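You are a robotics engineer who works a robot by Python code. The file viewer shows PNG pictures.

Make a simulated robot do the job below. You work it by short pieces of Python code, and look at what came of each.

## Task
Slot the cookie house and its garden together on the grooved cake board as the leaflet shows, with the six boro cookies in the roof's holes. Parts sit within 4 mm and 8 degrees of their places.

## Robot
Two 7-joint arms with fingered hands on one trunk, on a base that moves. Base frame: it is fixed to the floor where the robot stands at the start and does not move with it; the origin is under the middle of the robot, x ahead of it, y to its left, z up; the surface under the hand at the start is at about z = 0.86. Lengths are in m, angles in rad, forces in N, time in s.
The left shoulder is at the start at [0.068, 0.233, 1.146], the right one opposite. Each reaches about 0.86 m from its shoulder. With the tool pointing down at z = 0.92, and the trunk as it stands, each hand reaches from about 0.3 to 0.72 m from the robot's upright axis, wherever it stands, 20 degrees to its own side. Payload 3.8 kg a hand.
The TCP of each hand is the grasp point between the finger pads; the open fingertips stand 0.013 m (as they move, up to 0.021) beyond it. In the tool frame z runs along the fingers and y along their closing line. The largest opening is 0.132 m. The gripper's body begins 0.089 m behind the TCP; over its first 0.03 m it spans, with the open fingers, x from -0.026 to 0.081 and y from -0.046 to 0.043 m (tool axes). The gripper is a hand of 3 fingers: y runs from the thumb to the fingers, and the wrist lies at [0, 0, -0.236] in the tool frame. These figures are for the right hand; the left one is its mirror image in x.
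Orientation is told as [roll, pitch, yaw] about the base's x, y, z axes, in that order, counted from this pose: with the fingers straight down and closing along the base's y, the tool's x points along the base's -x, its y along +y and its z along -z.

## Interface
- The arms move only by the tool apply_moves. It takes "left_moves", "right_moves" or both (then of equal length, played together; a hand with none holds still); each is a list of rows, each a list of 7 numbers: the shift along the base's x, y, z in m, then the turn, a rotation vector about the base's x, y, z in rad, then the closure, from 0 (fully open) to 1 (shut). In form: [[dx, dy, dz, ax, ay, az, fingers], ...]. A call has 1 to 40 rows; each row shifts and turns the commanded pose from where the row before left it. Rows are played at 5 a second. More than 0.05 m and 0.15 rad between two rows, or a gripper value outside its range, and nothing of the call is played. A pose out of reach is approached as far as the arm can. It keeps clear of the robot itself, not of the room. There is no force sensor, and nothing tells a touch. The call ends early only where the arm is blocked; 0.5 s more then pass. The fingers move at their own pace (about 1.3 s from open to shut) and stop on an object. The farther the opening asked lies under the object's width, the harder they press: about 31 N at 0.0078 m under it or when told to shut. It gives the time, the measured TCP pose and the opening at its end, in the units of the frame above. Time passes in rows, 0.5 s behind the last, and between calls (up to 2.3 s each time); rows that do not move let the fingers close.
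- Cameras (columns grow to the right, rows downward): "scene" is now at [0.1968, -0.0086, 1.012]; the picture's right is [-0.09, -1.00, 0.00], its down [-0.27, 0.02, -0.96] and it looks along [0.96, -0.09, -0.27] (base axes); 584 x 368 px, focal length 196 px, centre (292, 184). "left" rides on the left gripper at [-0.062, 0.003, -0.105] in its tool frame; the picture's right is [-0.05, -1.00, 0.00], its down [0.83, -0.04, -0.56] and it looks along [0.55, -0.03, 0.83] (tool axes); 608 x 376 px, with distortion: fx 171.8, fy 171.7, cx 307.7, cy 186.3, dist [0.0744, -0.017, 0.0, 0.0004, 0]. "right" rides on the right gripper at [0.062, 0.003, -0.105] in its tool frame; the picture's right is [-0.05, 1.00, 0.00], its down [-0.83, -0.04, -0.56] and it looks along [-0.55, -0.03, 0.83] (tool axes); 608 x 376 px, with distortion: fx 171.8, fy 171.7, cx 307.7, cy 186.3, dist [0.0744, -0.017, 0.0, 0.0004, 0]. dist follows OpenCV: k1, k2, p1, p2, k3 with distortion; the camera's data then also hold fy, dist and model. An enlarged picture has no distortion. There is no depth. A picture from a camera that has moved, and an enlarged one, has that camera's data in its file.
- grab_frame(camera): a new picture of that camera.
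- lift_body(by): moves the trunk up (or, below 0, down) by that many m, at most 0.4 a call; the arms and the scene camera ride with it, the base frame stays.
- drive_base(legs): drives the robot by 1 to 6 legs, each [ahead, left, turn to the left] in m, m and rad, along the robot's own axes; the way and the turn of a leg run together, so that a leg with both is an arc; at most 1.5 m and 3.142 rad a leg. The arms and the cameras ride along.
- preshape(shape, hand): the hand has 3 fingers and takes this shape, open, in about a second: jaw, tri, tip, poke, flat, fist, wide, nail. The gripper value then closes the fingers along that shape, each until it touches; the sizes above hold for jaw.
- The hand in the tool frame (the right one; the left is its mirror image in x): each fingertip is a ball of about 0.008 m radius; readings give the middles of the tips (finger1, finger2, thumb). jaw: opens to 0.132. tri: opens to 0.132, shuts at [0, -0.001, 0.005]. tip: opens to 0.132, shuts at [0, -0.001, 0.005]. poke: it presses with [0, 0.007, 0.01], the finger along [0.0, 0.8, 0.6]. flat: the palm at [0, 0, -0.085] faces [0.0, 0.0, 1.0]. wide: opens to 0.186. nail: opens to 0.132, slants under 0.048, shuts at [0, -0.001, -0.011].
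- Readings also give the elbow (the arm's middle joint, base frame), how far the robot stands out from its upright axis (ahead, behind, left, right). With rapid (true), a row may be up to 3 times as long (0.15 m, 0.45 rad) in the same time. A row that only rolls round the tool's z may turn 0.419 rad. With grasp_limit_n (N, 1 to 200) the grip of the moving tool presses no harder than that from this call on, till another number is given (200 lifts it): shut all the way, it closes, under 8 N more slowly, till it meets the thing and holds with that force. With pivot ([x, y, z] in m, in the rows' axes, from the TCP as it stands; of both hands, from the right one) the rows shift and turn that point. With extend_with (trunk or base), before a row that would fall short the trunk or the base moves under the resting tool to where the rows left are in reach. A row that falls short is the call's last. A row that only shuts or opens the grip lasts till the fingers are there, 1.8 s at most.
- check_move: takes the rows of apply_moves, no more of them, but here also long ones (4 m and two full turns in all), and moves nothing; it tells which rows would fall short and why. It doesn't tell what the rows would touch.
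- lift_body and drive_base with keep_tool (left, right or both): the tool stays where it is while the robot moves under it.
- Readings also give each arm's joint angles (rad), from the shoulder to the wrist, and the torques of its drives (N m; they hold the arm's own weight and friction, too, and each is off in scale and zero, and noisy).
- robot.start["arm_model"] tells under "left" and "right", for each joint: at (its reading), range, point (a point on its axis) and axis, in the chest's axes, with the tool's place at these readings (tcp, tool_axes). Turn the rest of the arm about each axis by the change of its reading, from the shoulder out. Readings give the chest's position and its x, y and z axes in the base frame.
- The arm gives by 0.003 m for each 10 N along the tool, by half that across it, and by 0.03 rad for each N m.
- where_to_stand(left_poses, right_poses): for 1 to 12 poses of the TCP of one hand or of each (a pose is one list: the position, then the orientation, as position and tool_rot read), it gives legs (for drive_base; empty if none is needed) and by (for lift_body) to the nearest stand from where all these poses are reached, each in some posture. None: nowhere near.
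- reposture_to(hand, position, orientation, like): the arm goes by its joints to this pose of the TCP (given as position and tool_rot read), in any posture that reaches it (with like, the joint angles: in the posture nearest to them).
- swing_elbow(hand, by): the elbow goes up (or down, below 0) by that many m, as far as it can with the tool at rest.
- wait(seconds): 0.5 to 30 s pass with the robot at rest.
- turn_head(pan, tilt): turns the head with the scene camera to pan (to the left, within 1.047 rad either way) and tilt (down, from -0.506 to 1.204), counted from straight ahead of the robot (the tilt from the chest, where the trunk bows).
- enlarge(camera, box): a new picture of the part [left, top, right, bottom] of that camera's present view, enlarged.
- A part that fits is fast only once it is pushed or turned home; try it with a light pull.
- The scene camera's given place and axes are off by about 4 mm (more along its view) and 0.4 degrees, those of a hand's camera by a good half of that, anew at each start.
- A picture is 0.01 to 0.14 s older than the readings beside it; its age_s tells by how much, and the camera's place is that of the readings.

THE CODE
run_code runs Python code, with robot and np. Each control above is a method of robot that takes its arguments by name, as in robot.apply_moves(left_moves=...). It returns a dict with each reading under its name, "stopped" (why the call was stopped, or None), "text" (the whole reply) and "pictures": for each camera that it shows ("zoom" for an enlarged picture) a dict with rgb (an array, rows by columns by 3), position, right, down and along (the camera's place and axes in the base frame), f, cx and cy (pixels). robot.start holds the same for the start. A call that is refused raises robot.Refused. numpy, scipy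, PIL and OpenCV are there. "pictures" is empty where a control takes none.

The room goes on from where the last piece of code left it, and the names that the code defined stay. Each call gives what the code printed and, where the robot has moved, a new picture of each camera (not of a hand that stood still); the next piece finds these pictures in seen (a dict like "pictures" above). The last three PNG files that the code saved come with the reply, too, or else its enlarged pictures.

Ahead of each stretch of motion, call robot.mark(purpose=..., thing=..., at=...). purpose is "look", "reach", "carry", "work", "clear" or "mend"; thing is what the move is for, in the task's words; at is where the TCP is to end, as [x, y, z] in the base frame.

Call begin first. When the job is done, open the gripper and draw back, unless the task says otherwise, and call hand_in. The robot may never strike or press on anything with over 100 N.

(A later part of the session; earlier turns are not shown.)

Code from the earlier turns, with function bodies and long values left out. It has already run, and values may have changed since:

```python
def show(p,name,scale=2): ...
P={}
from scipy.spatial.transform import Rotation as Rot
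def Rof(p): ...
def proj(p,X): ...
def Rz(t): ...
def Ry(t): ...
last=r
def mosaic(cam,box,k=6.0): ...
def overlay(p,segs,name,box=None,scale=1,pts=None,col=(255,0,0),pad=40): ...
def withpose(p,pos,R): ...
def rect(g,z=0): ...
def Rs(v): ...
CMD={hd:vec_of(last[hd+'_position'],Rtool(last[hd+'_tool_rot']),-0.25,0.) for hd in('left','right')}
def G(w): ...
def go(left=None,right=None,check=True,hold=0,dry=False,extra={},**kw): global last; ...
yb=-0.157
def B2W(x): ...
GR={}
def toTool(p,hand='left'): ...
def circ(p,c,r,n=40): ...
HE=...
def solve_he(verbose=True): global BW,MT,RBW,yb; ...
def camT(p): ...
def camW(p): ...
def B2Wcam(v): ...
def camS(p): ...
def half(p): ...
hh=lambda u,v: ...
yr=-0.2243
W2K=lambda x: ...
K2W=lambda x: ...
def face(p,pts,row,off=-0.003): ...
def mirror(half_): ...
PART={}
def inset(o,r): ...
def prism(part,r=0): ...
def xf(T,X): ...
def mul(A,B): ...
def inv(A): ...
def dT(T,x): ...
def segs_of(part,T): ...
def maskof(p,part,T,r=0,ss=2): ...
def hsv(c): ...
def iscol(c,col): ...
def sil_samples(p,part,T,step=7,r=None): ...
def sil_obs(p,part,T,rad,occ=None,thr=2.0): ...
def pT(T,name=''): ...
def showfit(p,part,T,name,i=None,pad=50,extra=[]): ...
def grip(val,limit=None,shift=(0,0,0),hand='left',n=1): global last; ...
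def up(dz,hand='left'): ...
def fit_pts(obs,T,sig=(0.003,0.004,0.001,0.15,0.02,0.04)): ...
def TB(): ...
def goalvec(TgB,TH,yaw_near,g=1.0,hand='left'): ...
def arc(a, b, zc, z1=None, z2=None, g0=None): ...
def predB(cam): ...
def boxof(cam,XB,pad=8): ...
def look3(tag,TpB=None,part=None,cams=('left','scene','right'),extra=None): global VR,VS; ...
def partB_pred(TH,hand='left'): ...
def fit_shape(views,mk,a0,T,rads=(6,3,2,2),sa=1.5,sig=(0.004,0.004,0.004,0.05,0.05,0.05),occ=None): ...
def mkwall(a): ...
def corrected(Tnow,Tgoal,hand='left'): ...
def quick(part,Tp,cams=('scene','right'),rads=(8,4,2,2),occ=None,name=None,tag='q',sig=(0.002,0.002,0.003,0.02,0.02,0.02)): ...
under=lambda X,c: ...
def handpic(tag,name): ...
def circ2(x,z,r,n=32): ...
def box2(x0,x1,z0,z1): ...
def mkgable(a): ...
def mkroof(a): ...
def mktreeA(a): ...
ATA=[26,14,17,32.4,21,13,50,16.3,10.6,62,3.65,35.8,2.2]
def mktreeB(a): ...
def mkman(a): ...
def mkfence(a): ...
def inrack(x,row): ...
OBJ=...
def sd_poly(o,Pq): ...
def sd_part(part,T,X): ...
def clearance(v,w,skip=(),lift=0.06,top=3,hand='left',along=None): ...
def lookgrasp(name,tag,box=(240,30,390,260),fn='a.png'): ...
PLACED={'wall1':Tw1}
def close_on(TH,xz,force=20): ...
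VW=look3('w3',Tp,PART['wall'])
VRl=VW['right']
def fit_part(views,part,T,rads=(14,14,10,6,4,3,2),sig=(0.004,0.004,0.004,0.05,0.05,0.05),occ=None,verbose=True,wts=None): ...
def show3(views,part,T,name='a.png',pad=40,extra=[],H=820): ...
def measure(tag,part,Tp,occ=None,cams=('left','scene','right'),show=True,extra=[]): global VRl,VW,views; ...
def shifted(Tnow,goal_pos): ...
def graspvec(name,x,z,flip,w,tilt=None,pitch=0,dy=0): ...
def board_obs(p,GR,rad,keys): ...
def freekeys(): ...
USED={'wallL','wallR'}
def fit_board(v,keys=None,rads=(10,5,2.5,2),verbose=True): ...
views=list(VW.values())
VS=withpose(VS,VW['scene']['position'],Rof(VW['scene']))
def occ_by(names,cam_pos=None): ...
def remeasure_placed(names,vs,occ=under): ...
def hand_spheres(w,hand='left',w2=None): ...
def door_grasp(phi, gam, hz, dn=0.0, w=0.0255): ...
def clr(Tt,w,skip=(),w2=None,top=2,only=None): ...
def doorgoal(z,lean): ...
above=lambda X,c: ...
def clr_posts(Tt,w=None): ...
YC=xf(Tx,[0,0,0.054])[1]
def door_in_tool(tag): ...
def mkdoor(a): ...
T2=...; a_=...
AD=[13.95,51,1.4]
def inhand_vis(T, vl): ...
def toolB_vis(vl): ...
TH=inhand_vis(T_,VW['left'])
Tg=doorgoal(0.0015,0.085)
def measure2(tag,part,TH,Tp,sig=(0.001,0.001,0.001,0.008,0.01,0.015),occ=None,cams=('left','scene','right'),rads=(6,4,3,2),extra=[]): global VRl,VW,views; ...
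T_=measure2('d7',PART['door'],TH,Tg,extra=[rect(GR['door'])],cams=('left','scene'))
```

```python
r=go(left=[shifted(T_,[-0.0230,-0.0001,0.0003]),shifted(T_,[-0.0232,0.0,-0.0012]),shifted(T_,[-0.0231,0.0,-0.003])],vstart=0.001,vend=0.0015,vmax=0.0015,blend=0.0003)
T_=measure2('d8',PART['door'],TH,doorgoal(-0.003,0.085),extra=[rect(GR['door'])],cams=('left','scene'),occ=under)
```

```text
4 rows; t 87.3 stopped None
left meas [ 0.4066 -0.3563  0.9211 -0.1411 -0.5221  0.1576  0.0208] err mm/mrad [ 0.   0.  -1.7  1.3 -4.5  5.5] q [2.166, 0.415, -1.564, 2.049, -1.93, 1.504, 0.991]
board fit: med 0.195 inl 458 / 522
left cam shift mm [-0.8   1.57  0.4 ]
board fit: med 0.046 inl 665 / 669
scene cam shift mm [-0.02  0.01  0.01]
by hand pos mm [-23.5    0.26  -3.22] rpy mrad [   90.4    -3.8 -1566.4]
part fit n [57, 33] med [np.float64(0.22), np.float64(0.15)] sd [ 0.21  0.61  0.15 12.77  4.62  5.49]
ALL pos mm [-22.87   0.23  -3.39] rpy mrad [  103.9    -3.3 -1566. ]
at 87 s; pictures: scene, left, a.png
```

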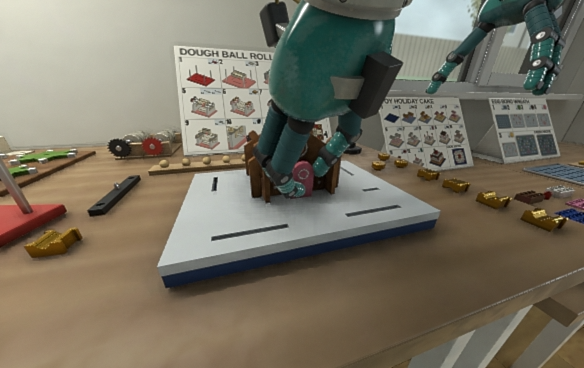

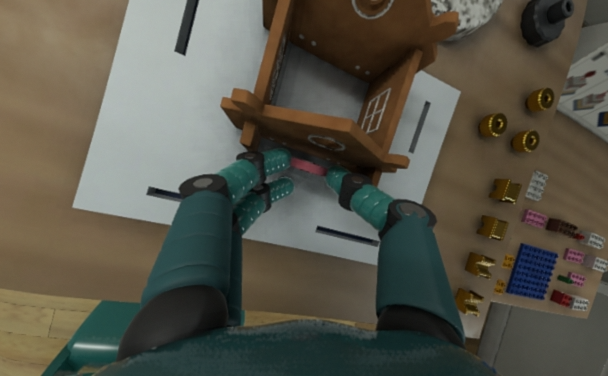

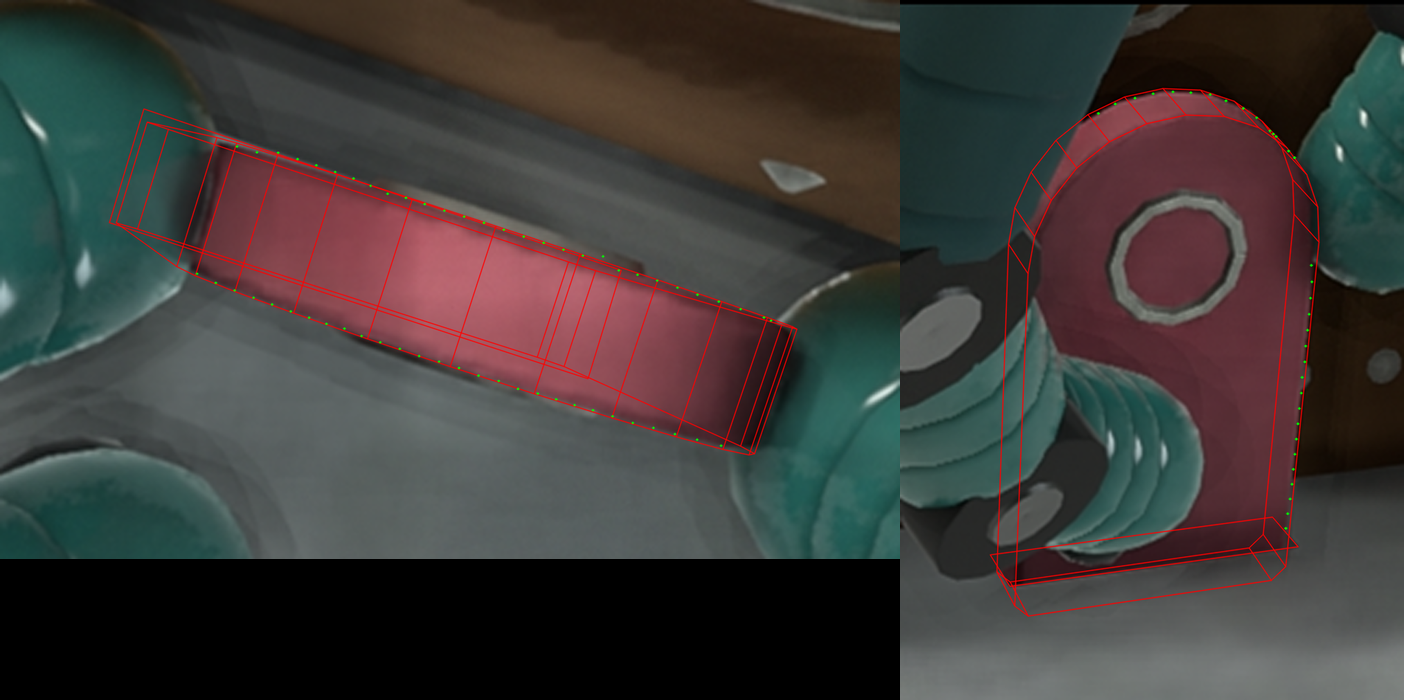

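```python
TH=inhand_vis(T_,VW['left'])
for z in(-0.005,-0.007,-0.01):
  for lean in(0.05,0.07):
    Tg=doorgoal(z,lean);Tg=(Tg[0]+[0.0002,0,0],Tg[1])
    Tt=mul(mul(TB(),Tg),inv(TH));print(z,lean,clr(Tt,0.0245,top=3),[c[0] for c in clr(Tt,0.032,top=3)])
```

```text
-0.005 0.05 [(0.4, 'wall1', 5), (2.6, 'wall2', 52), (3.7, 'gable2', 67)] [-0.7, -0.3, 2.5]
-0.005 0.07 [(1.1, 'wall1', 5), (3.0, 'wall2', 52), (4.4, 'gable2', 67)] [0.0, 0.1, 3.2]
-0.007 0.05 [(0.4, 'wall1', 5), (1.8, 'wall2', 54), (3.7, 'gable2', 67)] [-0.9, -0.7, 2.5]
-0.007 0.07 [(1.1, 'wall1', 5), (2.4, 'wall2', 54), (4.4, 'gable2', 67)] [-0.4, 0.0, 3.2]
-0.01 0.05 [(0.4, 'wall1', 5), (0.6, 'wall2', 54), (3.7, 'gable2', 67)] [-1.7, -0.7, 2.5]
-0.01 0.07 [(1.1, 'wall1', 5), (1.3, 'wall2', 54), (4.4, 'gable2', 67)] [-0.9, 0.0, 3.2]
at 87 s; pictures: none, as the robot has not moved
```

```python
Tg=doorgoal(-0.007,0.07);Tg=(Tg[0]+[0.0001,0,0],Tg[1])
Th=mul(Tg,inv(TH));Tn=toolB_vis(VW['left']);v=CMD['left'].copy();v[:3]+=RBW@(Th[0]-Tn[0]);print((v-CMD['left'])*1000)
r=go(left=[v],vstart=0.0015,vend=0.0015,vmax=0.002)
robot.mark(purpose='clear',thing='door',at=[float(x) for x in CMD['left'][:3]+[-0.02,0,0.04]])
r=grip(G(0.031),n=2)
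P['d9']=mosaic('scene',boxof('scene',np.vstack(segs_of(PART['gable'],PLACED['gable2'])),8));v_=withpose(P['d9'],VS['position'],Rof(VS))
T_=fit_part([v_],PART['door'],doorgoal(-0.009,0.02),occ=under,sig=(0.0005,0.0003,0.003,0.03,0.02,0.02));pT(T_);showfit(v_,PART['door'],T_,'a.png',0,pad=150)
```

```text
[ 1.285  -0.5091 -3.2054  0.      0.      0.      0.    ]
2 rows; t 88.0 stopped None
left meas [ 0.4093 -0.3548  0.9177 -0.1439 -0.5244  0.1566  0.0208] err mm/mrad [ 1.4  2.  -1.9 -1.5 -6.8  4.5] q [2.159, 0.412, -1.571, 2.046, -1.941, 1.501, 0.993]
t 89.2 stopped None
left meas [ 0.4091 -0.3547  0.9179 -0.1439 -0.5244  0.1566  0.0291] err mm/mrad [ 1.2  2.1 -1.7 -1.5 -6.8  4.5] q [2.161, 0.412, -1.571, 2.046, -1.941, 1.501, 0.993]
[[-0.0121, 0.0256, 0.0055], [0.0119, 0.0227, 0.0058], [-0.0008, -0.0253, 0.0054]]
part fit n [45] med [np.float64(0.2)] sd [ 0.41  0.47  0.64 39.48 21.48 39.57]
 pos mm [-22.95   0.12  -9.8 ] rpy mrad [   11.7    -4.6 -1550.7]
at 89 s; pictures: scene, left, a.png
```

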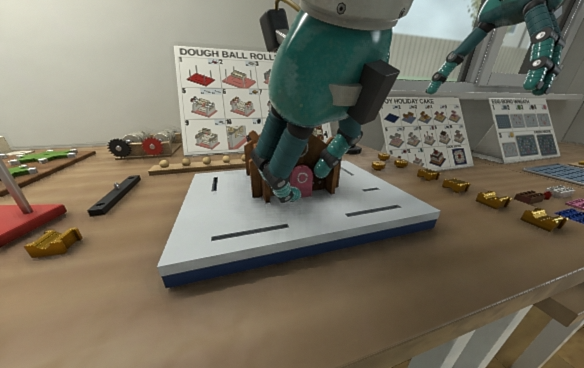

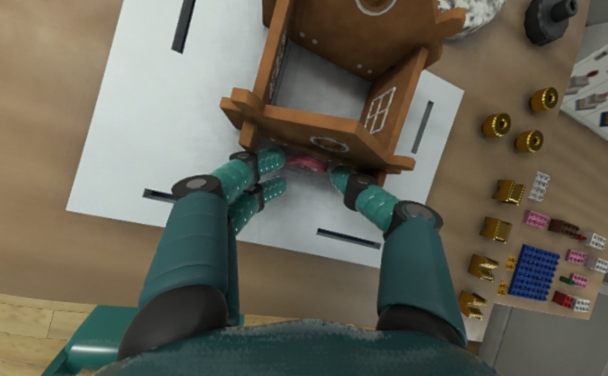

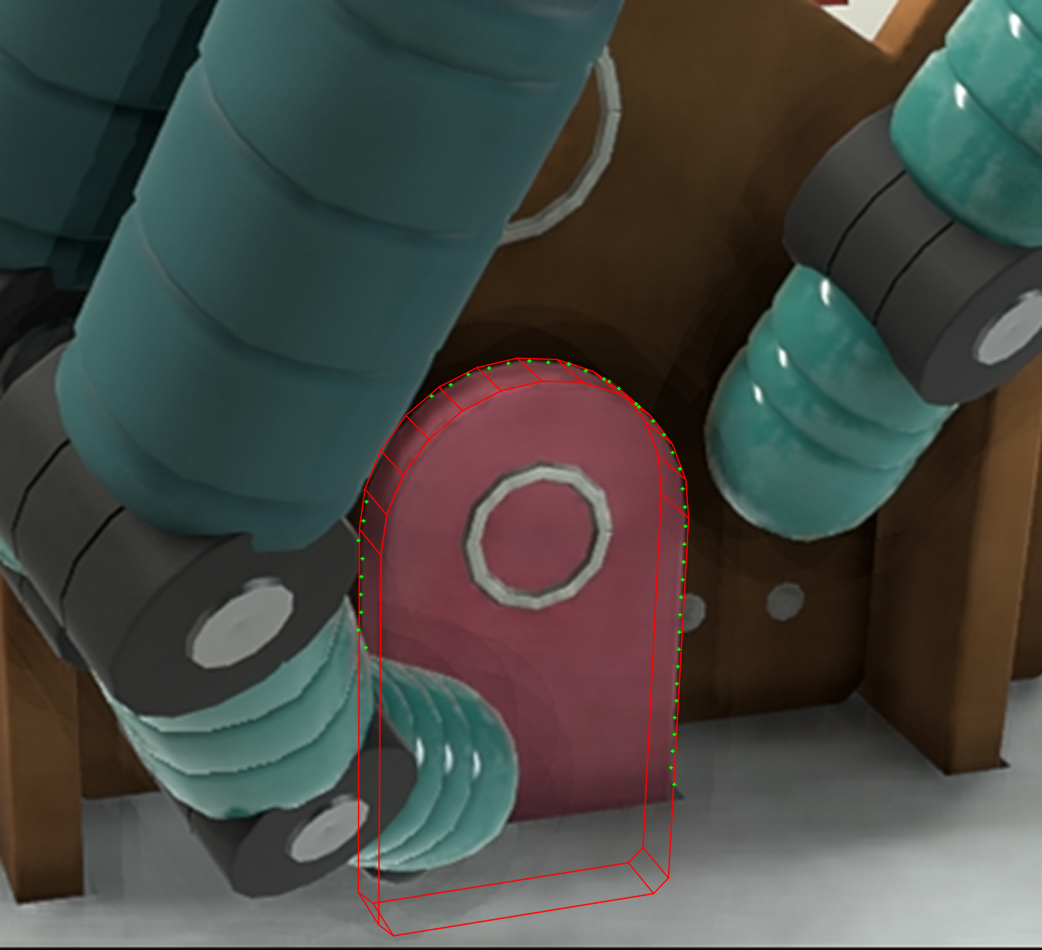

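```python
PLACED['door']=T_;OBJ['door']=('door',mul(TB(),T_));USED.add('door')
def TH_of(name,g): return mul(inv((np.array(g[:3]),Rs(g))),OBJ[name][1])
v_=camW(P['d1'])
for n in('treeA1','treeA2','treeB1','treeB2','man','fence1','fence2'):
    k,T=OBJ[n];OBJ[n]=(k,(T[0]+Rz(yr)@[0.0006,0,0],T[1]))
for nm,gy in(('treeA1',0.107),('treeA1',-0.107),('treeA2',0.107),('treeA2',-0.107)):
    for z in(30,41):
        g=graspvec(nm,0,z,0,0.016);vb=goalvec((np.array([0.05,gy,-0.01]),np.eye(3)),TH_of(nm,g),yb)
        print(nm,gy,z,clearance(g,0.016,skip=[nm],top=2),clearance(vb,0.016,top=2))
back=RBW@np.array([-0.5,0,0.87]);print(clearance(CMD['left'],0.033,along=back,top=4))
```

```text
treeA1 0.107 30 [(4.2, 'fence1'), (26.1, 'treeB1')] [(7.2, 'wall1'), (8.1, 'gable1')]
treeA1 0.107 41 [(10.3, 'fence1'), (29.2, 'treeB1')] [(9.8, 'gable1'), (14.4, 'wall1')]
treeA1 -0.107 30 [(4.2, 'fence1'), (26.1, 'treeB1')] [(3.3, 'gable1'), (14.6, 'wall2')]
treeA1 -0.107 41 [(10.3, 'fence1'), (29.2, 'treeB1')] [(6.7, 'gable1'), (18.2, 'wall2')]
treeA2 0.107 30 [(-5.7, 'treeB2'), (4.1, 'fence2')] [(7.2, 'wall1'), (8.1, 'gable1')]
treeA2 0.107 41 [(-3.1, 'treeB2'), (10.2, 'fence2')] [(9.8, 'gable1'), (14.4, 'wall1')]
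treeA2 -0.107 30 [(-5.7, 'treeB2'), (4.1, 'fence2')] [(3.3, 'gable1'), (14.6, 'wall2')]
treeA2 -0.107 41 [(-3.1, 'treeB2'), (10.2, 'fence2')] [(6.7, 'gable1'), (18.2, 'wall2')]
[(-1.7, 'wall2'), (0.3, 'wall1'), (2.2, 'door'), (2.3, 'gable2')]
at 89 s; pictures: none, as the robot has not moved
```

```python
def margin(name,g):
    k,T=OBJ[name];Y=xf(inv(T),xf((np.array(g[:3]),Rs(g)),[[-0.0122,0.003,0.0052],[0.0122,0.003,0.0052],[0,-0.003,0.004]]))
    return (-sd_poly(PART[k]['o'],Y[:,[0,2]])*1000).round(1)
res=[]
for fl in(0,1):
  for tl in(-0.057,0,0.057,0.11,0.16):
    for pit in(0,0.25,-0.25):
      for z in(41,43.5):
        g=graspvec('treeA2',0,z,fl,0.013,tilt=tl,pitch=pit);c=clearance(g,0.013,skip=['treeA2'],top=2,lift=0.04);res.append((c[0][0],fl,tl,pit,z,c,margin('treeA2',g)))
for x in sorted(res,key=lambda t:-t[0])[:12]: print(x)
g=graspvec('treeA1',0,41,0,0.016);print(g,margin('treeA1',g))
robot.mark(purpose='reach',thing='first tree half with the slot on top',at=[float(x) for x in g[:3]])
a=CMD['left'].copy();a[:3]+=back*0.035
wp=arc(a,g,1.04,1.01,1.01);wp[0][6]=G(0.03)
r=go(left=[a]+wp,vstart=0.003,vend=0.006,blend=[0.012,0.035,0.035,0.035,0.035])
TH=lookgrasp('treeA1','t1',box=(240,70,390,240));print('plate at tip level',xf(TH,[0.0,0,0.041])*1000)
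```

```text
(2.5, 1, 0.16, -0.25, 43.5, [(2.5, 'treeB2'), (3.5, 'fence2')], array([ 5.8,  2.7, -3.4]))
(2.0, 1, 0.16, 0.25, 43.5, [(2.0, 'treeB2'), (3.2, 'fence2')], array([ 2.7,  5.8, -3.4]))
(1.4, 1, 0.16, 0.25, 41, [(1.4, 'fence2'), (1.4, 'treeB2')], array([ 3.8,  6.8, -3.4]))
(1.4, 1, 0.16, -0.25, 41, [(1.4, 'fence2'), (1.9, 'treeB2')], array([ 6.8,  3.8, -3.4]))
(1.0, 1, 0.16, 0, 43.5, [(1.0, 'treeB2'), (5.6, 'fence2')], array([ 3.9,  3.9, -3.6]))
(0.8, 0, 0.16, 0, 43.5, [(0.8, 'treeB2'), (11.1, 'fence2')], array([ 3.5,  3.5, -3.6]))
(0.7, 1, 0.11, -0.25, 43.5, [(0.7, 'treeB2'), (4.7, 'fence2')], array([ 5.7,  2.7, -3.5]))
(0.3, 0, 0.16, 0, 41, [(0.3, 'treeB2'), (9.4, 'fence2')], array([ 4.5,  4.5, -3.6]))
(0.2, 1, 0.11, 0.25, 43.5, [(0.2, 'treeB2'), (4.6, 'fence2')], array([ 2.7,  5.7, -3.5]))
(0.1, 1, 0.11, -0.25, 41, [(0.1, 'treeB2'), (2.8, 'fence2')], array([ 6.7,  3.7, -3.5]))
(-0.1, 1, 0.16, 0, 41, [(-0.1, 'treeB2'), (3.4, 'fence2')], array([ 5. ,  5. , -3.6]))
(-0.3, 0, 0.11, 0, 43.5, [(-0.3, 'treeB2'), (12.0, 'fence2')], array([ 3.6,  3.6, -3.6]))
[ 0.4204  0.2357  0.9125  0.0556 -0.0127 -0.2243  0.8788] [ 4.7  4.7 -3.6]
21 rows; left hand would fall short: row 9, 10, 11, 12, 13, 14, 15, 16, 17, 18, 19, 20, 21 (row 9: joint 4, 6 at its end (1 is at the shoulder); short by 0.016 m and 0.017 rad; another posture of the arm reaches the last pose; with extend_with the robot looks for a place from which the rows are in reach)
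left fingertips at the last pose, as now bent (base frame): [[0.439, 0.259, 0.907], [0.415, 0.263, 0.907], [0.416, 0.213, 0.905]]
part fit n [0] med [None] sd [ 4.5   4.5   0.75  3.    3.   15.  ]
pred pos mm [-98.33 583.59 -31.63] rpy mrad [-3115.3  -543.2 -2768. ]
seen pos mm [-98.33 583.59 -31.63] rpy mrad [-3115.3  -543.2 -2768. ]
plate at tip level [-117.6569  574.8533  -66.7185]
at 89 s; pictures: scene, a.png
```

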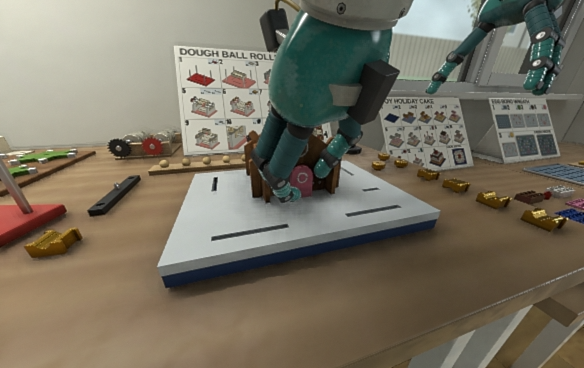

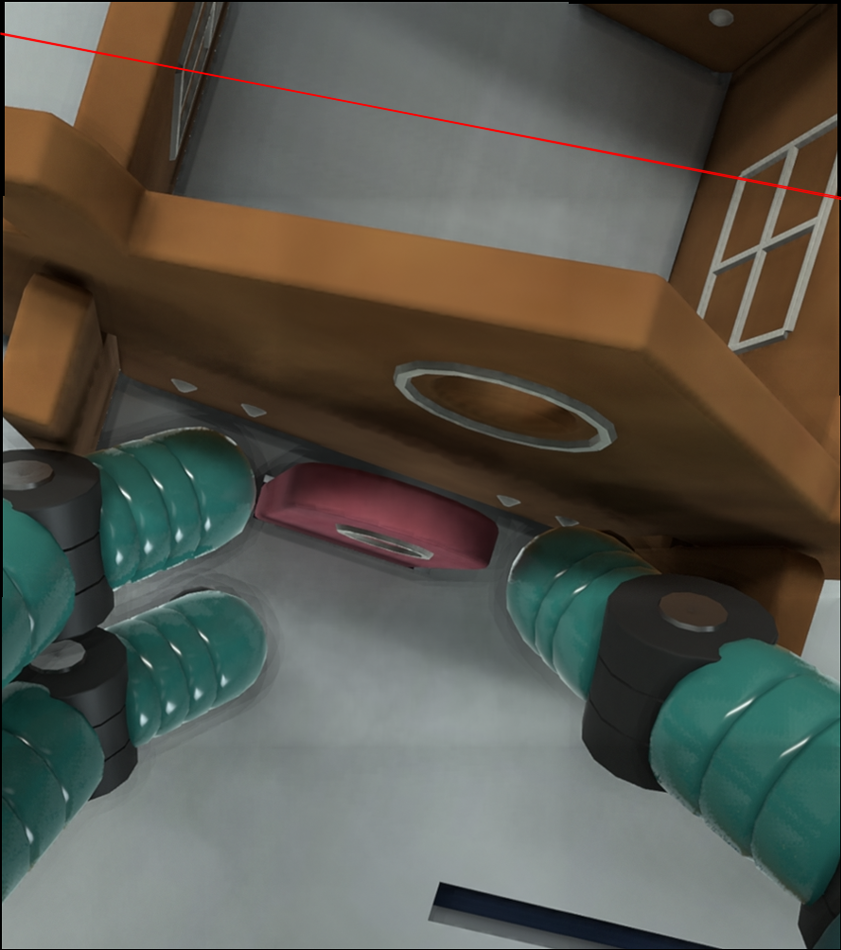

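```python
def arc(a,b,zc,z1=None,z2=None,g0=None,xmin=0.46):
    a=np.array(a,float);b=np.array(b,float);z1=zc if z1 is None else z1;z2=zc if z2 is None else z2
    w1=a.copy();w1[2]=z1;w4=b.copy();w4[2]=z2
    if g0 is not None: w1[6]=g0
    w2=w1+(w4-w1)*0.25;w2[2]=zc;w3=w1+(w4-w1)*0.72;w3[2]=zc
    w2[0]=max(w2[0],xmin);w3[0]=max(w3[0],xmin)
    return [w1,w2,w3,w4,b]
wp=arc(a,g,1.04,1.01,1.01);wp[0][6]=G(0.03);wp[1][3:5]=(wp[1][3:5]+g[3:5])/2;wp[2][3:5]=g[3:5]
r=go(left=[a]+wp,vstart=0.003,vend=0.006,blend=[0.012,0.035,0.035,0.035,0.035])
if r is not None:
    TH=lookgrasp('treeA1','t1',box=(240,70,390,240));print('plate at tip level',xf(TH,[0.0,0,0.041])*1000)
    P['d10']=mosaic('scene',boxof('scene',np.vstack([rect(GR['board']),[[0,0,0.09]]]),6));VS_=fit_board(withpose(P['d10'],VS['position'],Rof(VS)))
    remeasure_placed(['door','gable2'],[VS_]);show(P['d10'],'b.png',0.8)
```

```text
21 rows; t 93.8 stopped None
left meas [ 0.4237  0.2371  0.9107  0.0559 -0.0156 -0.2199  0.015 ] err mm/mrad [ 3.3  1.4 -1.8  0.4 -2.9  4.4] q [1.796, 2.337, -1.728, 2.267, -1.477, 1.276, -1.253]
part fit n [164] med [np.float64(0.37)] sd [0.16 0.13 0.32 2.31 2.97 2.8 ]
pred pos mm [ 3.04 -4.65 43.49] rpy mrad [ 3083.6    -2.7 -3137.1]
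seen pos mm [ 2.97 -4.65 44.7 ] rpy mrad [ 3084.3    -2.8 -3140.5]
plate at tip level [ 2.8489 -2.3042  3.7647]
board fit: med 0.053 inl 665 / 668
door pos mm [-22.89   0.09  -9.83] rpy mrad [   11.8    -4.5 -1550.5]
gable2 pos mm [-9.51  0.12  0.  ] rpy mrad [    3.8    -0.3 -1571.1]
at 94 s; pictures: scene, left, a.png, b.png
```

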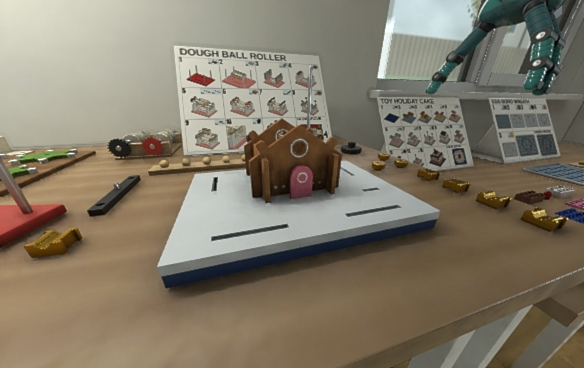

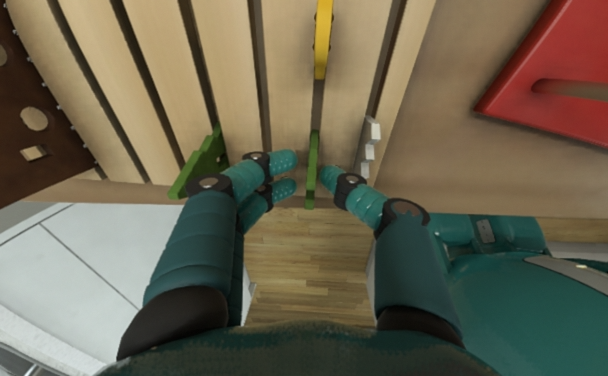

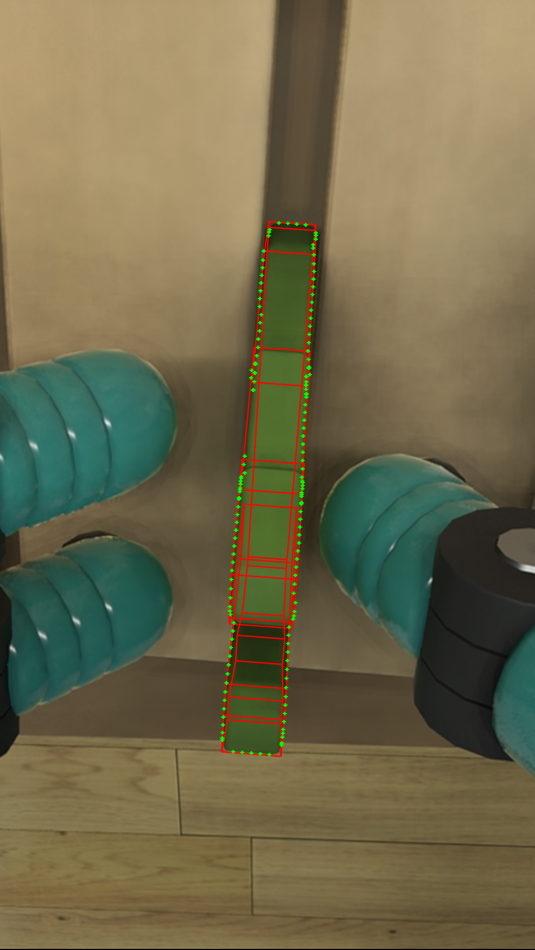

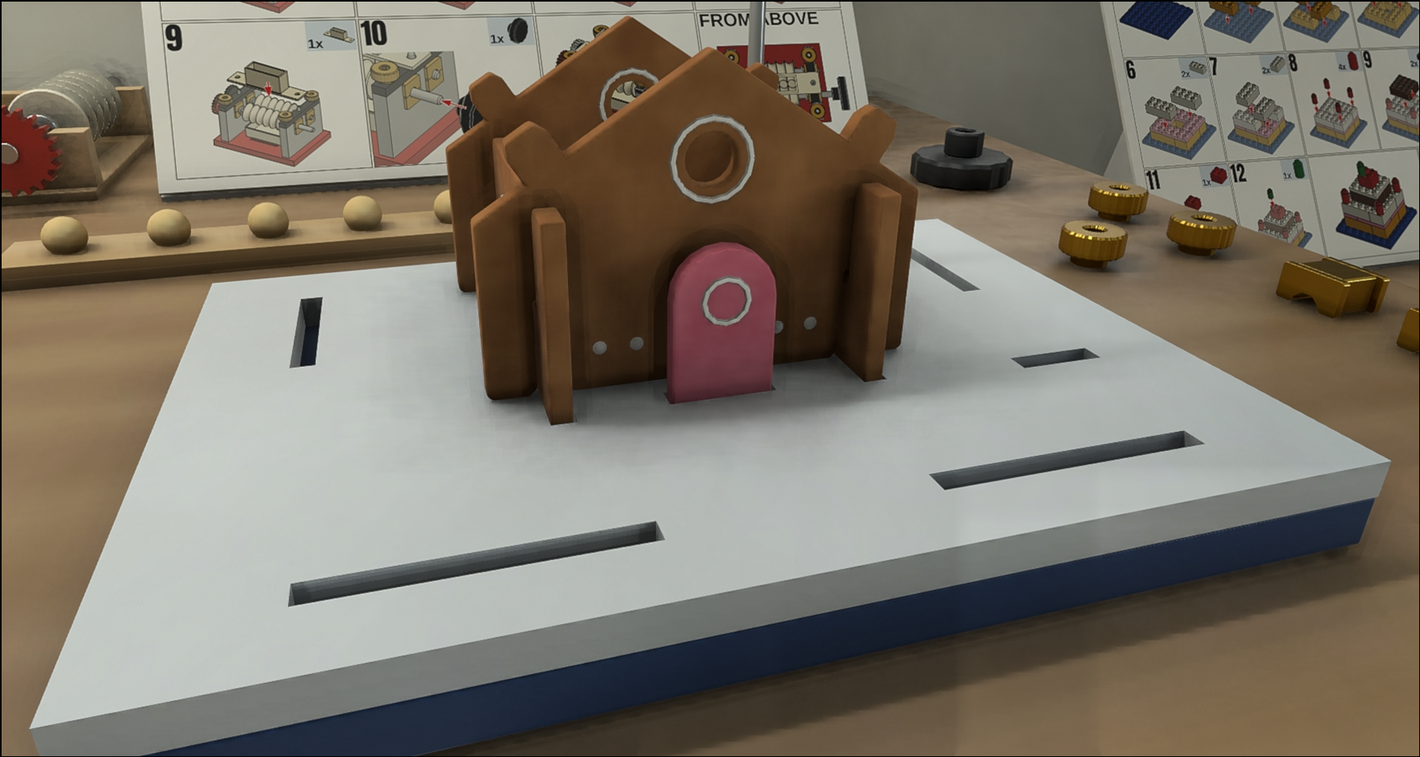

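```python
def centre_on(TH,xz,gain=1.0,zfix=False):
    d=xf(TH,[xz[0]/1000,0,xz[1]/1000])-np.array([0,YC,0.0045])
    if not zfix: d[2]=0
    v=CMD['left'].copy();v[:3]+=gain*Rs(CMD['left'])@d;return v
r=go(left=[centre_on(TH,(0,41),0.8)],vstart=0.003,vend=0.003)
TH=lookgrasp('treeA1','t2',box=(260,90,370,230));print('plate at tip level',xf(TH,[0.0,0,0.041])*1000)
```

```text
1 rows; t 94.4 stopped None
left meas [ 0.4197  0.2361  0.9104  0.0559 -0.0156 -0.2199  0.015 ] err mm/mrad [ 1.9  1.5 -2.   0.4 -2.9  4.4] q [1.792, 2.347, -1.726, 2.279, -1.478, 1.274, -1.25]
part fit n [146] med [np.float64(0.42)] sd [0.16 0.05 0.34 1.39 2.97 2.23]
pred pos mm [-0.65 -2.79 43.31] rpy mrad [ 3083.6    -2.7 -3137.1]
seen pos mm [-0.22 -3.14 44.44] rpy mrad [3078.4   -3.3 3137. ]
plate at tip level [-0.3453 -0.5488  3.5253]
at 94 s; pictures: scene, left, a.png
```

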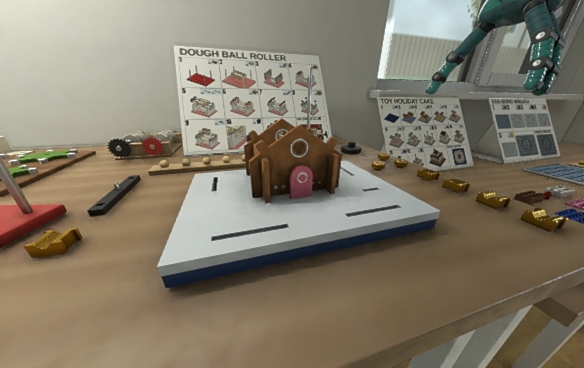

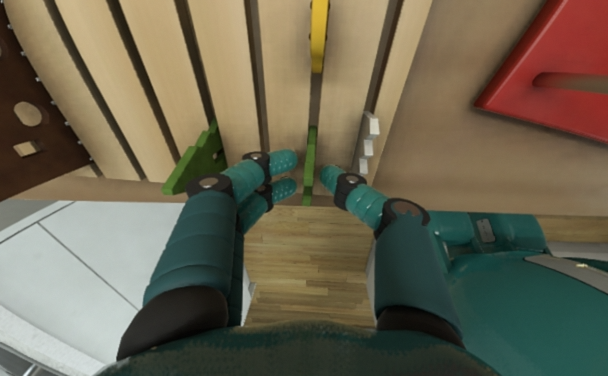

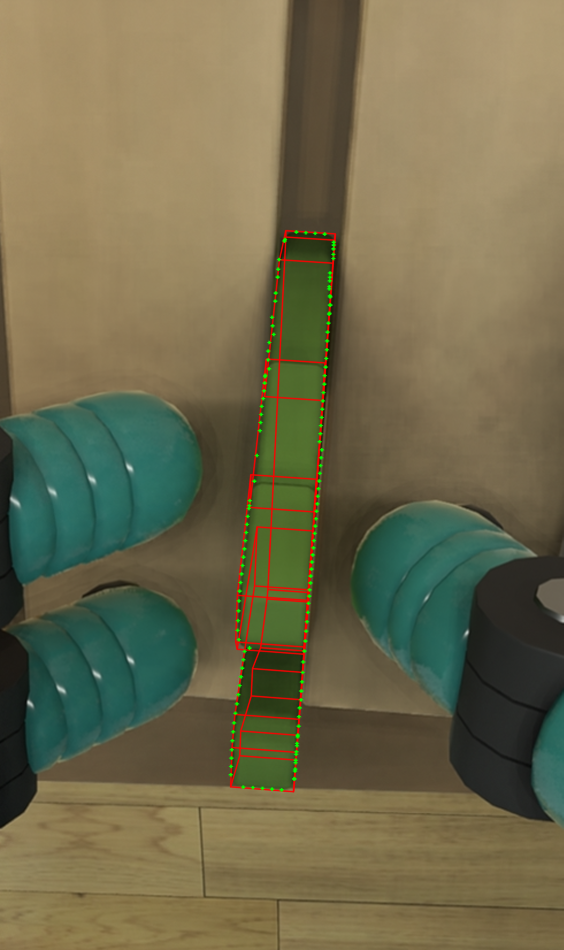

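```python
r=grip(1.0,18);del OBJ['treeA1']
Tg=(np.array([0.050,-0.107,0.006]),np.eye(3))
v=goalvec(Tg,TH,yb);print(v,clearance(v,0.004,lift=0.1))
robot.mark(purpose='carry',thing='first tree half with the slot on top',at=[float(x) for x in v[:3]-[0,0,0.016]])
wp=arc(CMD['left'],v,1.06,1.03,1.05)
r=go(left=wp,vstart=0.004,vend=0.005,blend=0.035)
Tp=partB_pred(TH);pT(Tp)
T_=measure('t3',PART['treeA'],Tp)
```

```text
t 95.5 stopped None
left meas [ 0.4199  0.2361  0.9104  0.0559 -0.0156 -0.2199  0.0006] err mm/mrad [ 2.1  1.5 -2.   0.4 -2.9  4.4] q [1.792, 2.347, -1.726, 2.279, -1.478, 1.274, -1.25]
[[-0.0113, 0.009, 0.0052], [0.0122, 0.0086, 0.0054], [-0.0004, -0.0082, 0.0043]]
[ 0.4737 -0.4726  0.9349  0.0619 -0.0131 -0.1619  1.    ] [(17.0, 'gable1'), (27.7, 'wall2'), (42.2, 'gable2')]
24 rows; t 100.8 stopped None
left meas [ 0.4743 -0.4714  0.9336  0.0628 -0.0124 -0.1639  0.0003] err mm/mrad [ 0.6  1.2 -1.3  0.9  0.7 -2. ] q [2.122, 0.016, -1.417, 0.74, -1.396, 1.59, -0.323]
 pos mm [  50.39 -105.7     4.74] rpy mrad [ 0.8  0.9 -2. ]
board fit: med 0.095 inl 349 / 374
left cam shift mm [ 0.08  0.23 -0.34]
board fit: med 0.045 inl 640 / 643
scene cam shift mm [ 0.38 -0.    3.1 ]
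board fit: med 0.054 inl 288 / 289
right cam shift mm [-0.91 -0.52  0.47]
part fit n [45, 45] med [np.float64(0.5), np.float64(0.2)] sd [ 0.19  0.27  0.19 10.17 11.55 11.11]
others pos mm [ 53.28 -99.19   2.45] rpy mrad [195.7 -45.2 -19.7]
part fit n [58, 47, 44] med [np.float64(0.53), np.float64(0.67), np.float64(0.29)] sd [0.21 0.11 0.15 3.5  5.65 5.71]
ALL pos mm [ 53.23 -99.36   2.51] rpy mrad [188.5 -46.1 -24.1]
at 101 s; pictures: scene, left, a.png
```

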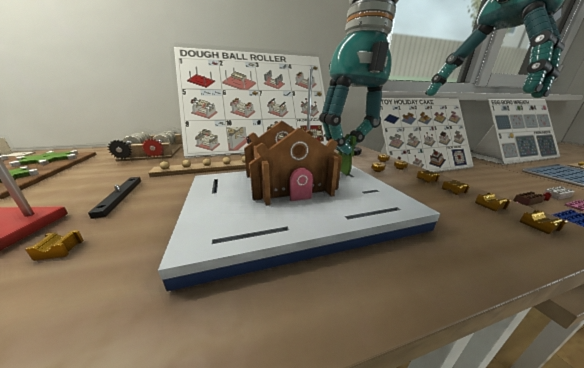

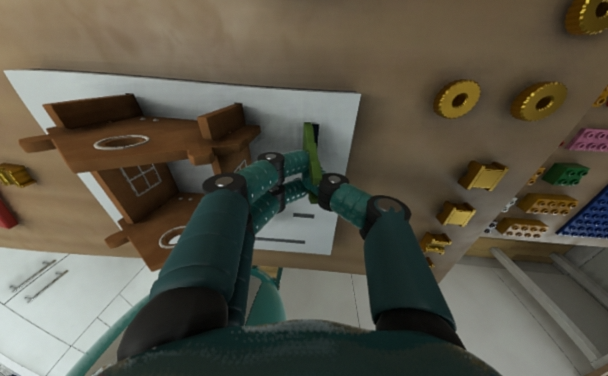

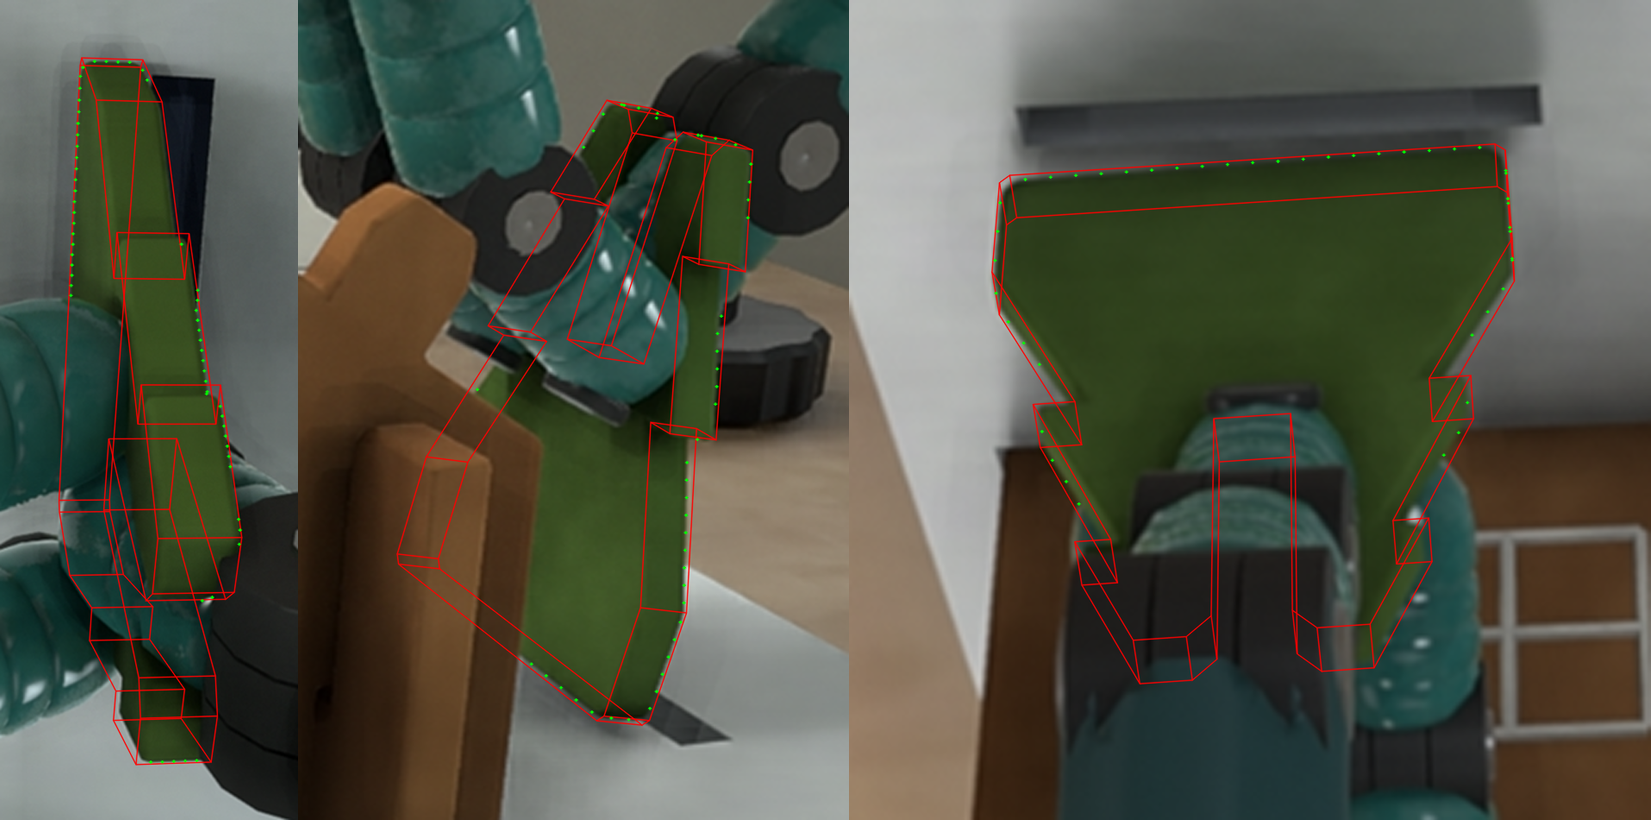

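```python
print(last['left_fingertips'])
ATA2,T2=fit_shape(views,mktreeA,ATA,T_,rads=(8,6,4,3,2),sa=1.0);pT(T2)
PART['treeA']=mktreeA(ATA2);T_=T2;show3(views,PART['treeA'],T_)
c=proj(views[0],xf(T_,[[0,0,0.045]]))[0];overlay(views[0],[],'b.png',box=[c[0]-250,c[1]-300,c[0]+250,c[1]+250],scale=1.7)
TH=inhand_vis(T_,VW['left']);pT(TH,'in hand');print('tips in tree',xf(inv(TH),last['left_fingertips'])*1000)
for z in(0.0015,-0.004,-0.007,-0.01):
    vb=goalvec((np.array([0.05,-0.107,z]),np.eye(3)),TH,yb);print(z,vb,clearance(vb,0.001,top=2,lift=0.005),clearance(vb,0.014,top=2,lift=0.05))
```

```text
[[-0.0116, 0.0056, 0.0043], [0.0116, 0.0053, 0.0042], [-0.0004, -0.0037, 0.0016]]
shape n [63, 47, 49] med 0.15 
 a [25.83 13.83 15.77 31.74 21.09 11.4  50.25 15.47 10.62 61.78  3.64 35.8   2.13] 
 sd [0.09 0.46 0.31 0.22 0.14 0.42 0.53 0.4  0.18 0.17 0.61 1.   0.83]
 pos mm [ 53.26 -99.47   2.66] rpy mrad [190.1 -47.5 -18.2]
in hand pos mm [-2.7   2.59 46.47] rpy mrad [-3016.4    44.4 -3133.7]
tips in tree [[ 10.7355   8.2653  41.0268]
 [-12.4341   7.928   42.2072]
 [ -0.2604  -0.6503  45.3652]]
0.0015 [ 0.4739 -0.4697  0.9323 -0.1166  0.0636 -0.1521  1.    ] [(7.4, 'gable1'), (19.3, 'wall2')] [(3.5, 'gable1'), (14.6, 'wall2')]
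-0.004 [ 0.4739 -0.4697  0.9268 -0.1166  0.0636 -0.1521  1.    ] [(4.6, 'gable1'), (16.3, 'wall2')] [(0.8, 'gable1'), (11.8, 'wall2')]
-0.007 [ 0.4739 -0.4697  0.9238 -0.1166  0.0636 -0.1521  1.    ] [(2.8, 'gable1'), (14.7, 'wall2')] [(-0.3, 'gable1'), (10.5, 'wall2')]
-0.01 [ 0.4739 -0.4697  0.9208 -0.1166  0.0636 -0.1521  1.    ] [(1.6, 'gable1'), (13.1, 'wall2')] [(-2.0, 'gable1'), (8.9, 'wall2')]
at 101 s; pictures: a.png, b.png
```

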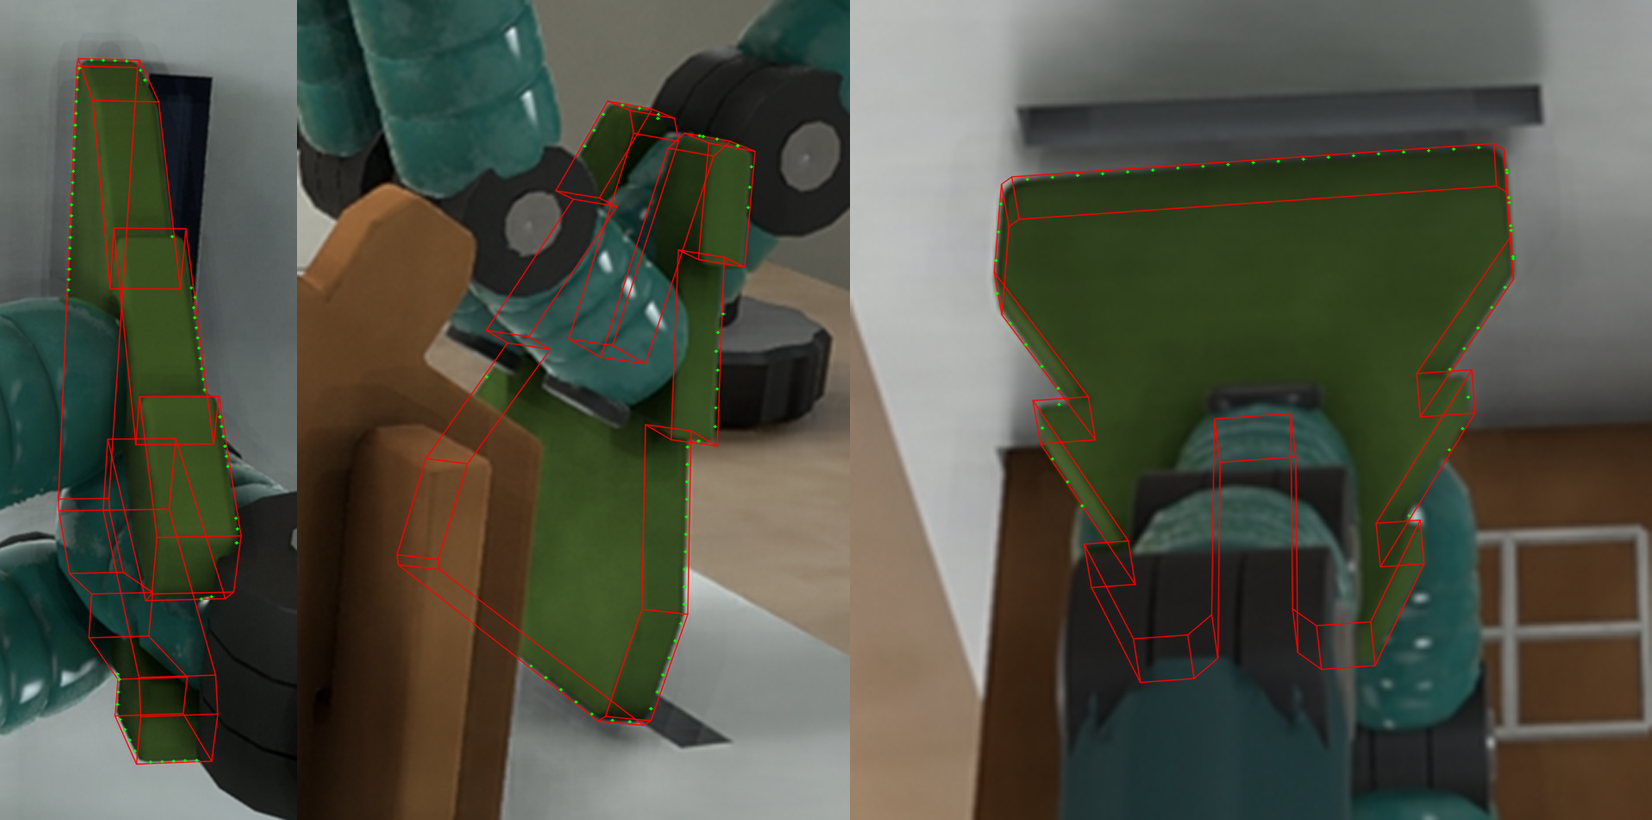

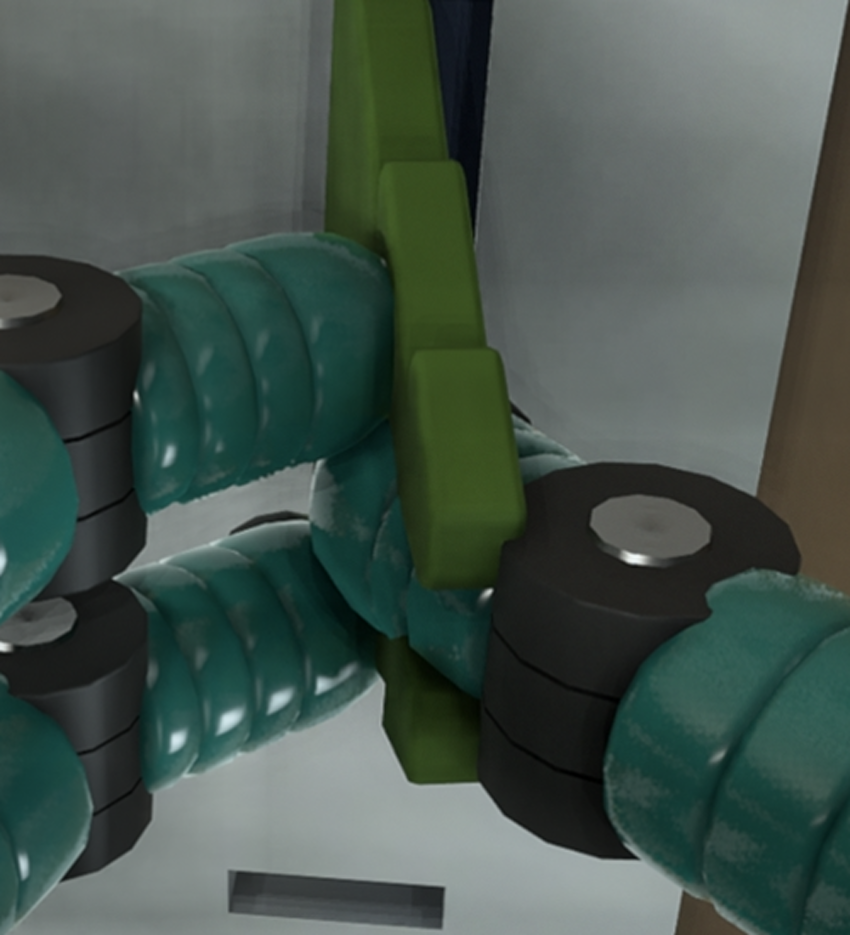

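```python
robot.mark(purpose='carry',thing='first tree half with the slot on top',at=[0.474,-0.470,0.921])
Tg=(np.array([0.050,-0.107,0.0025]),np.eye(3))
g1=corrected(T_,Tg);gm=(CMD['left']+g1)/2;gm[2]+=0.002
r=go(left=[gm,g1],vstart=0.004,vend=0.003,vmax=0.02,wmax=0.06,blend=0.002);print(r['left_fingertips'])
T_=measure('t4',PART['treeA'],Tg)
```

```text
5 rows; t 102.1 stopped None
left meas [ 0.4732 -0.4688  0.9352 -0.1168  0.0633 -0.1502  0.0003] err mm/mrad [ 0.1  2.1 -0.1  1.2 -1.5 -0.6] q [2.044, 0.199, -1.353, 1.011, -1.384, 1.442, -0.234]
[[-0.0116, 0.0056, 0.0043], [0.0116, 0.0053, 0.0042], [-0.0004, -0.0037, 0.0016]]
board fit: med 0.097 inl 288 / 293
left cam shift mm [ 0.42  0.31 -0.85]
board fit: med 0.044 inl 645 / 647
scene cam shift mm [-0.07 -0.04  0.  ]
board fit: med 0.034 inl 274 / 275
right cam shift mm [-0.96 -0.74  0.74]
part fit n [53, 57] med [np.float64(0.1), np.float64(0.18)] sd [0.16 0.23 0.15 6.74 6.99 7.75]
others pos mm [  49.44 -105.36    3.57] rpy mrad [7.8 3.7 1.7]
part fit n [76, 53, 58] med [np.float64(0.32), np.float64(0.16), np.float64(0.17)] sd [0.14 0.09 0.12 2.45 4.14 3.46]
ALL pos mm [  49.47 -105.45    3.62] rpy mrad [4.8 2.2 0.7]
at 102 s; pictures: scene, left, a.png
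```

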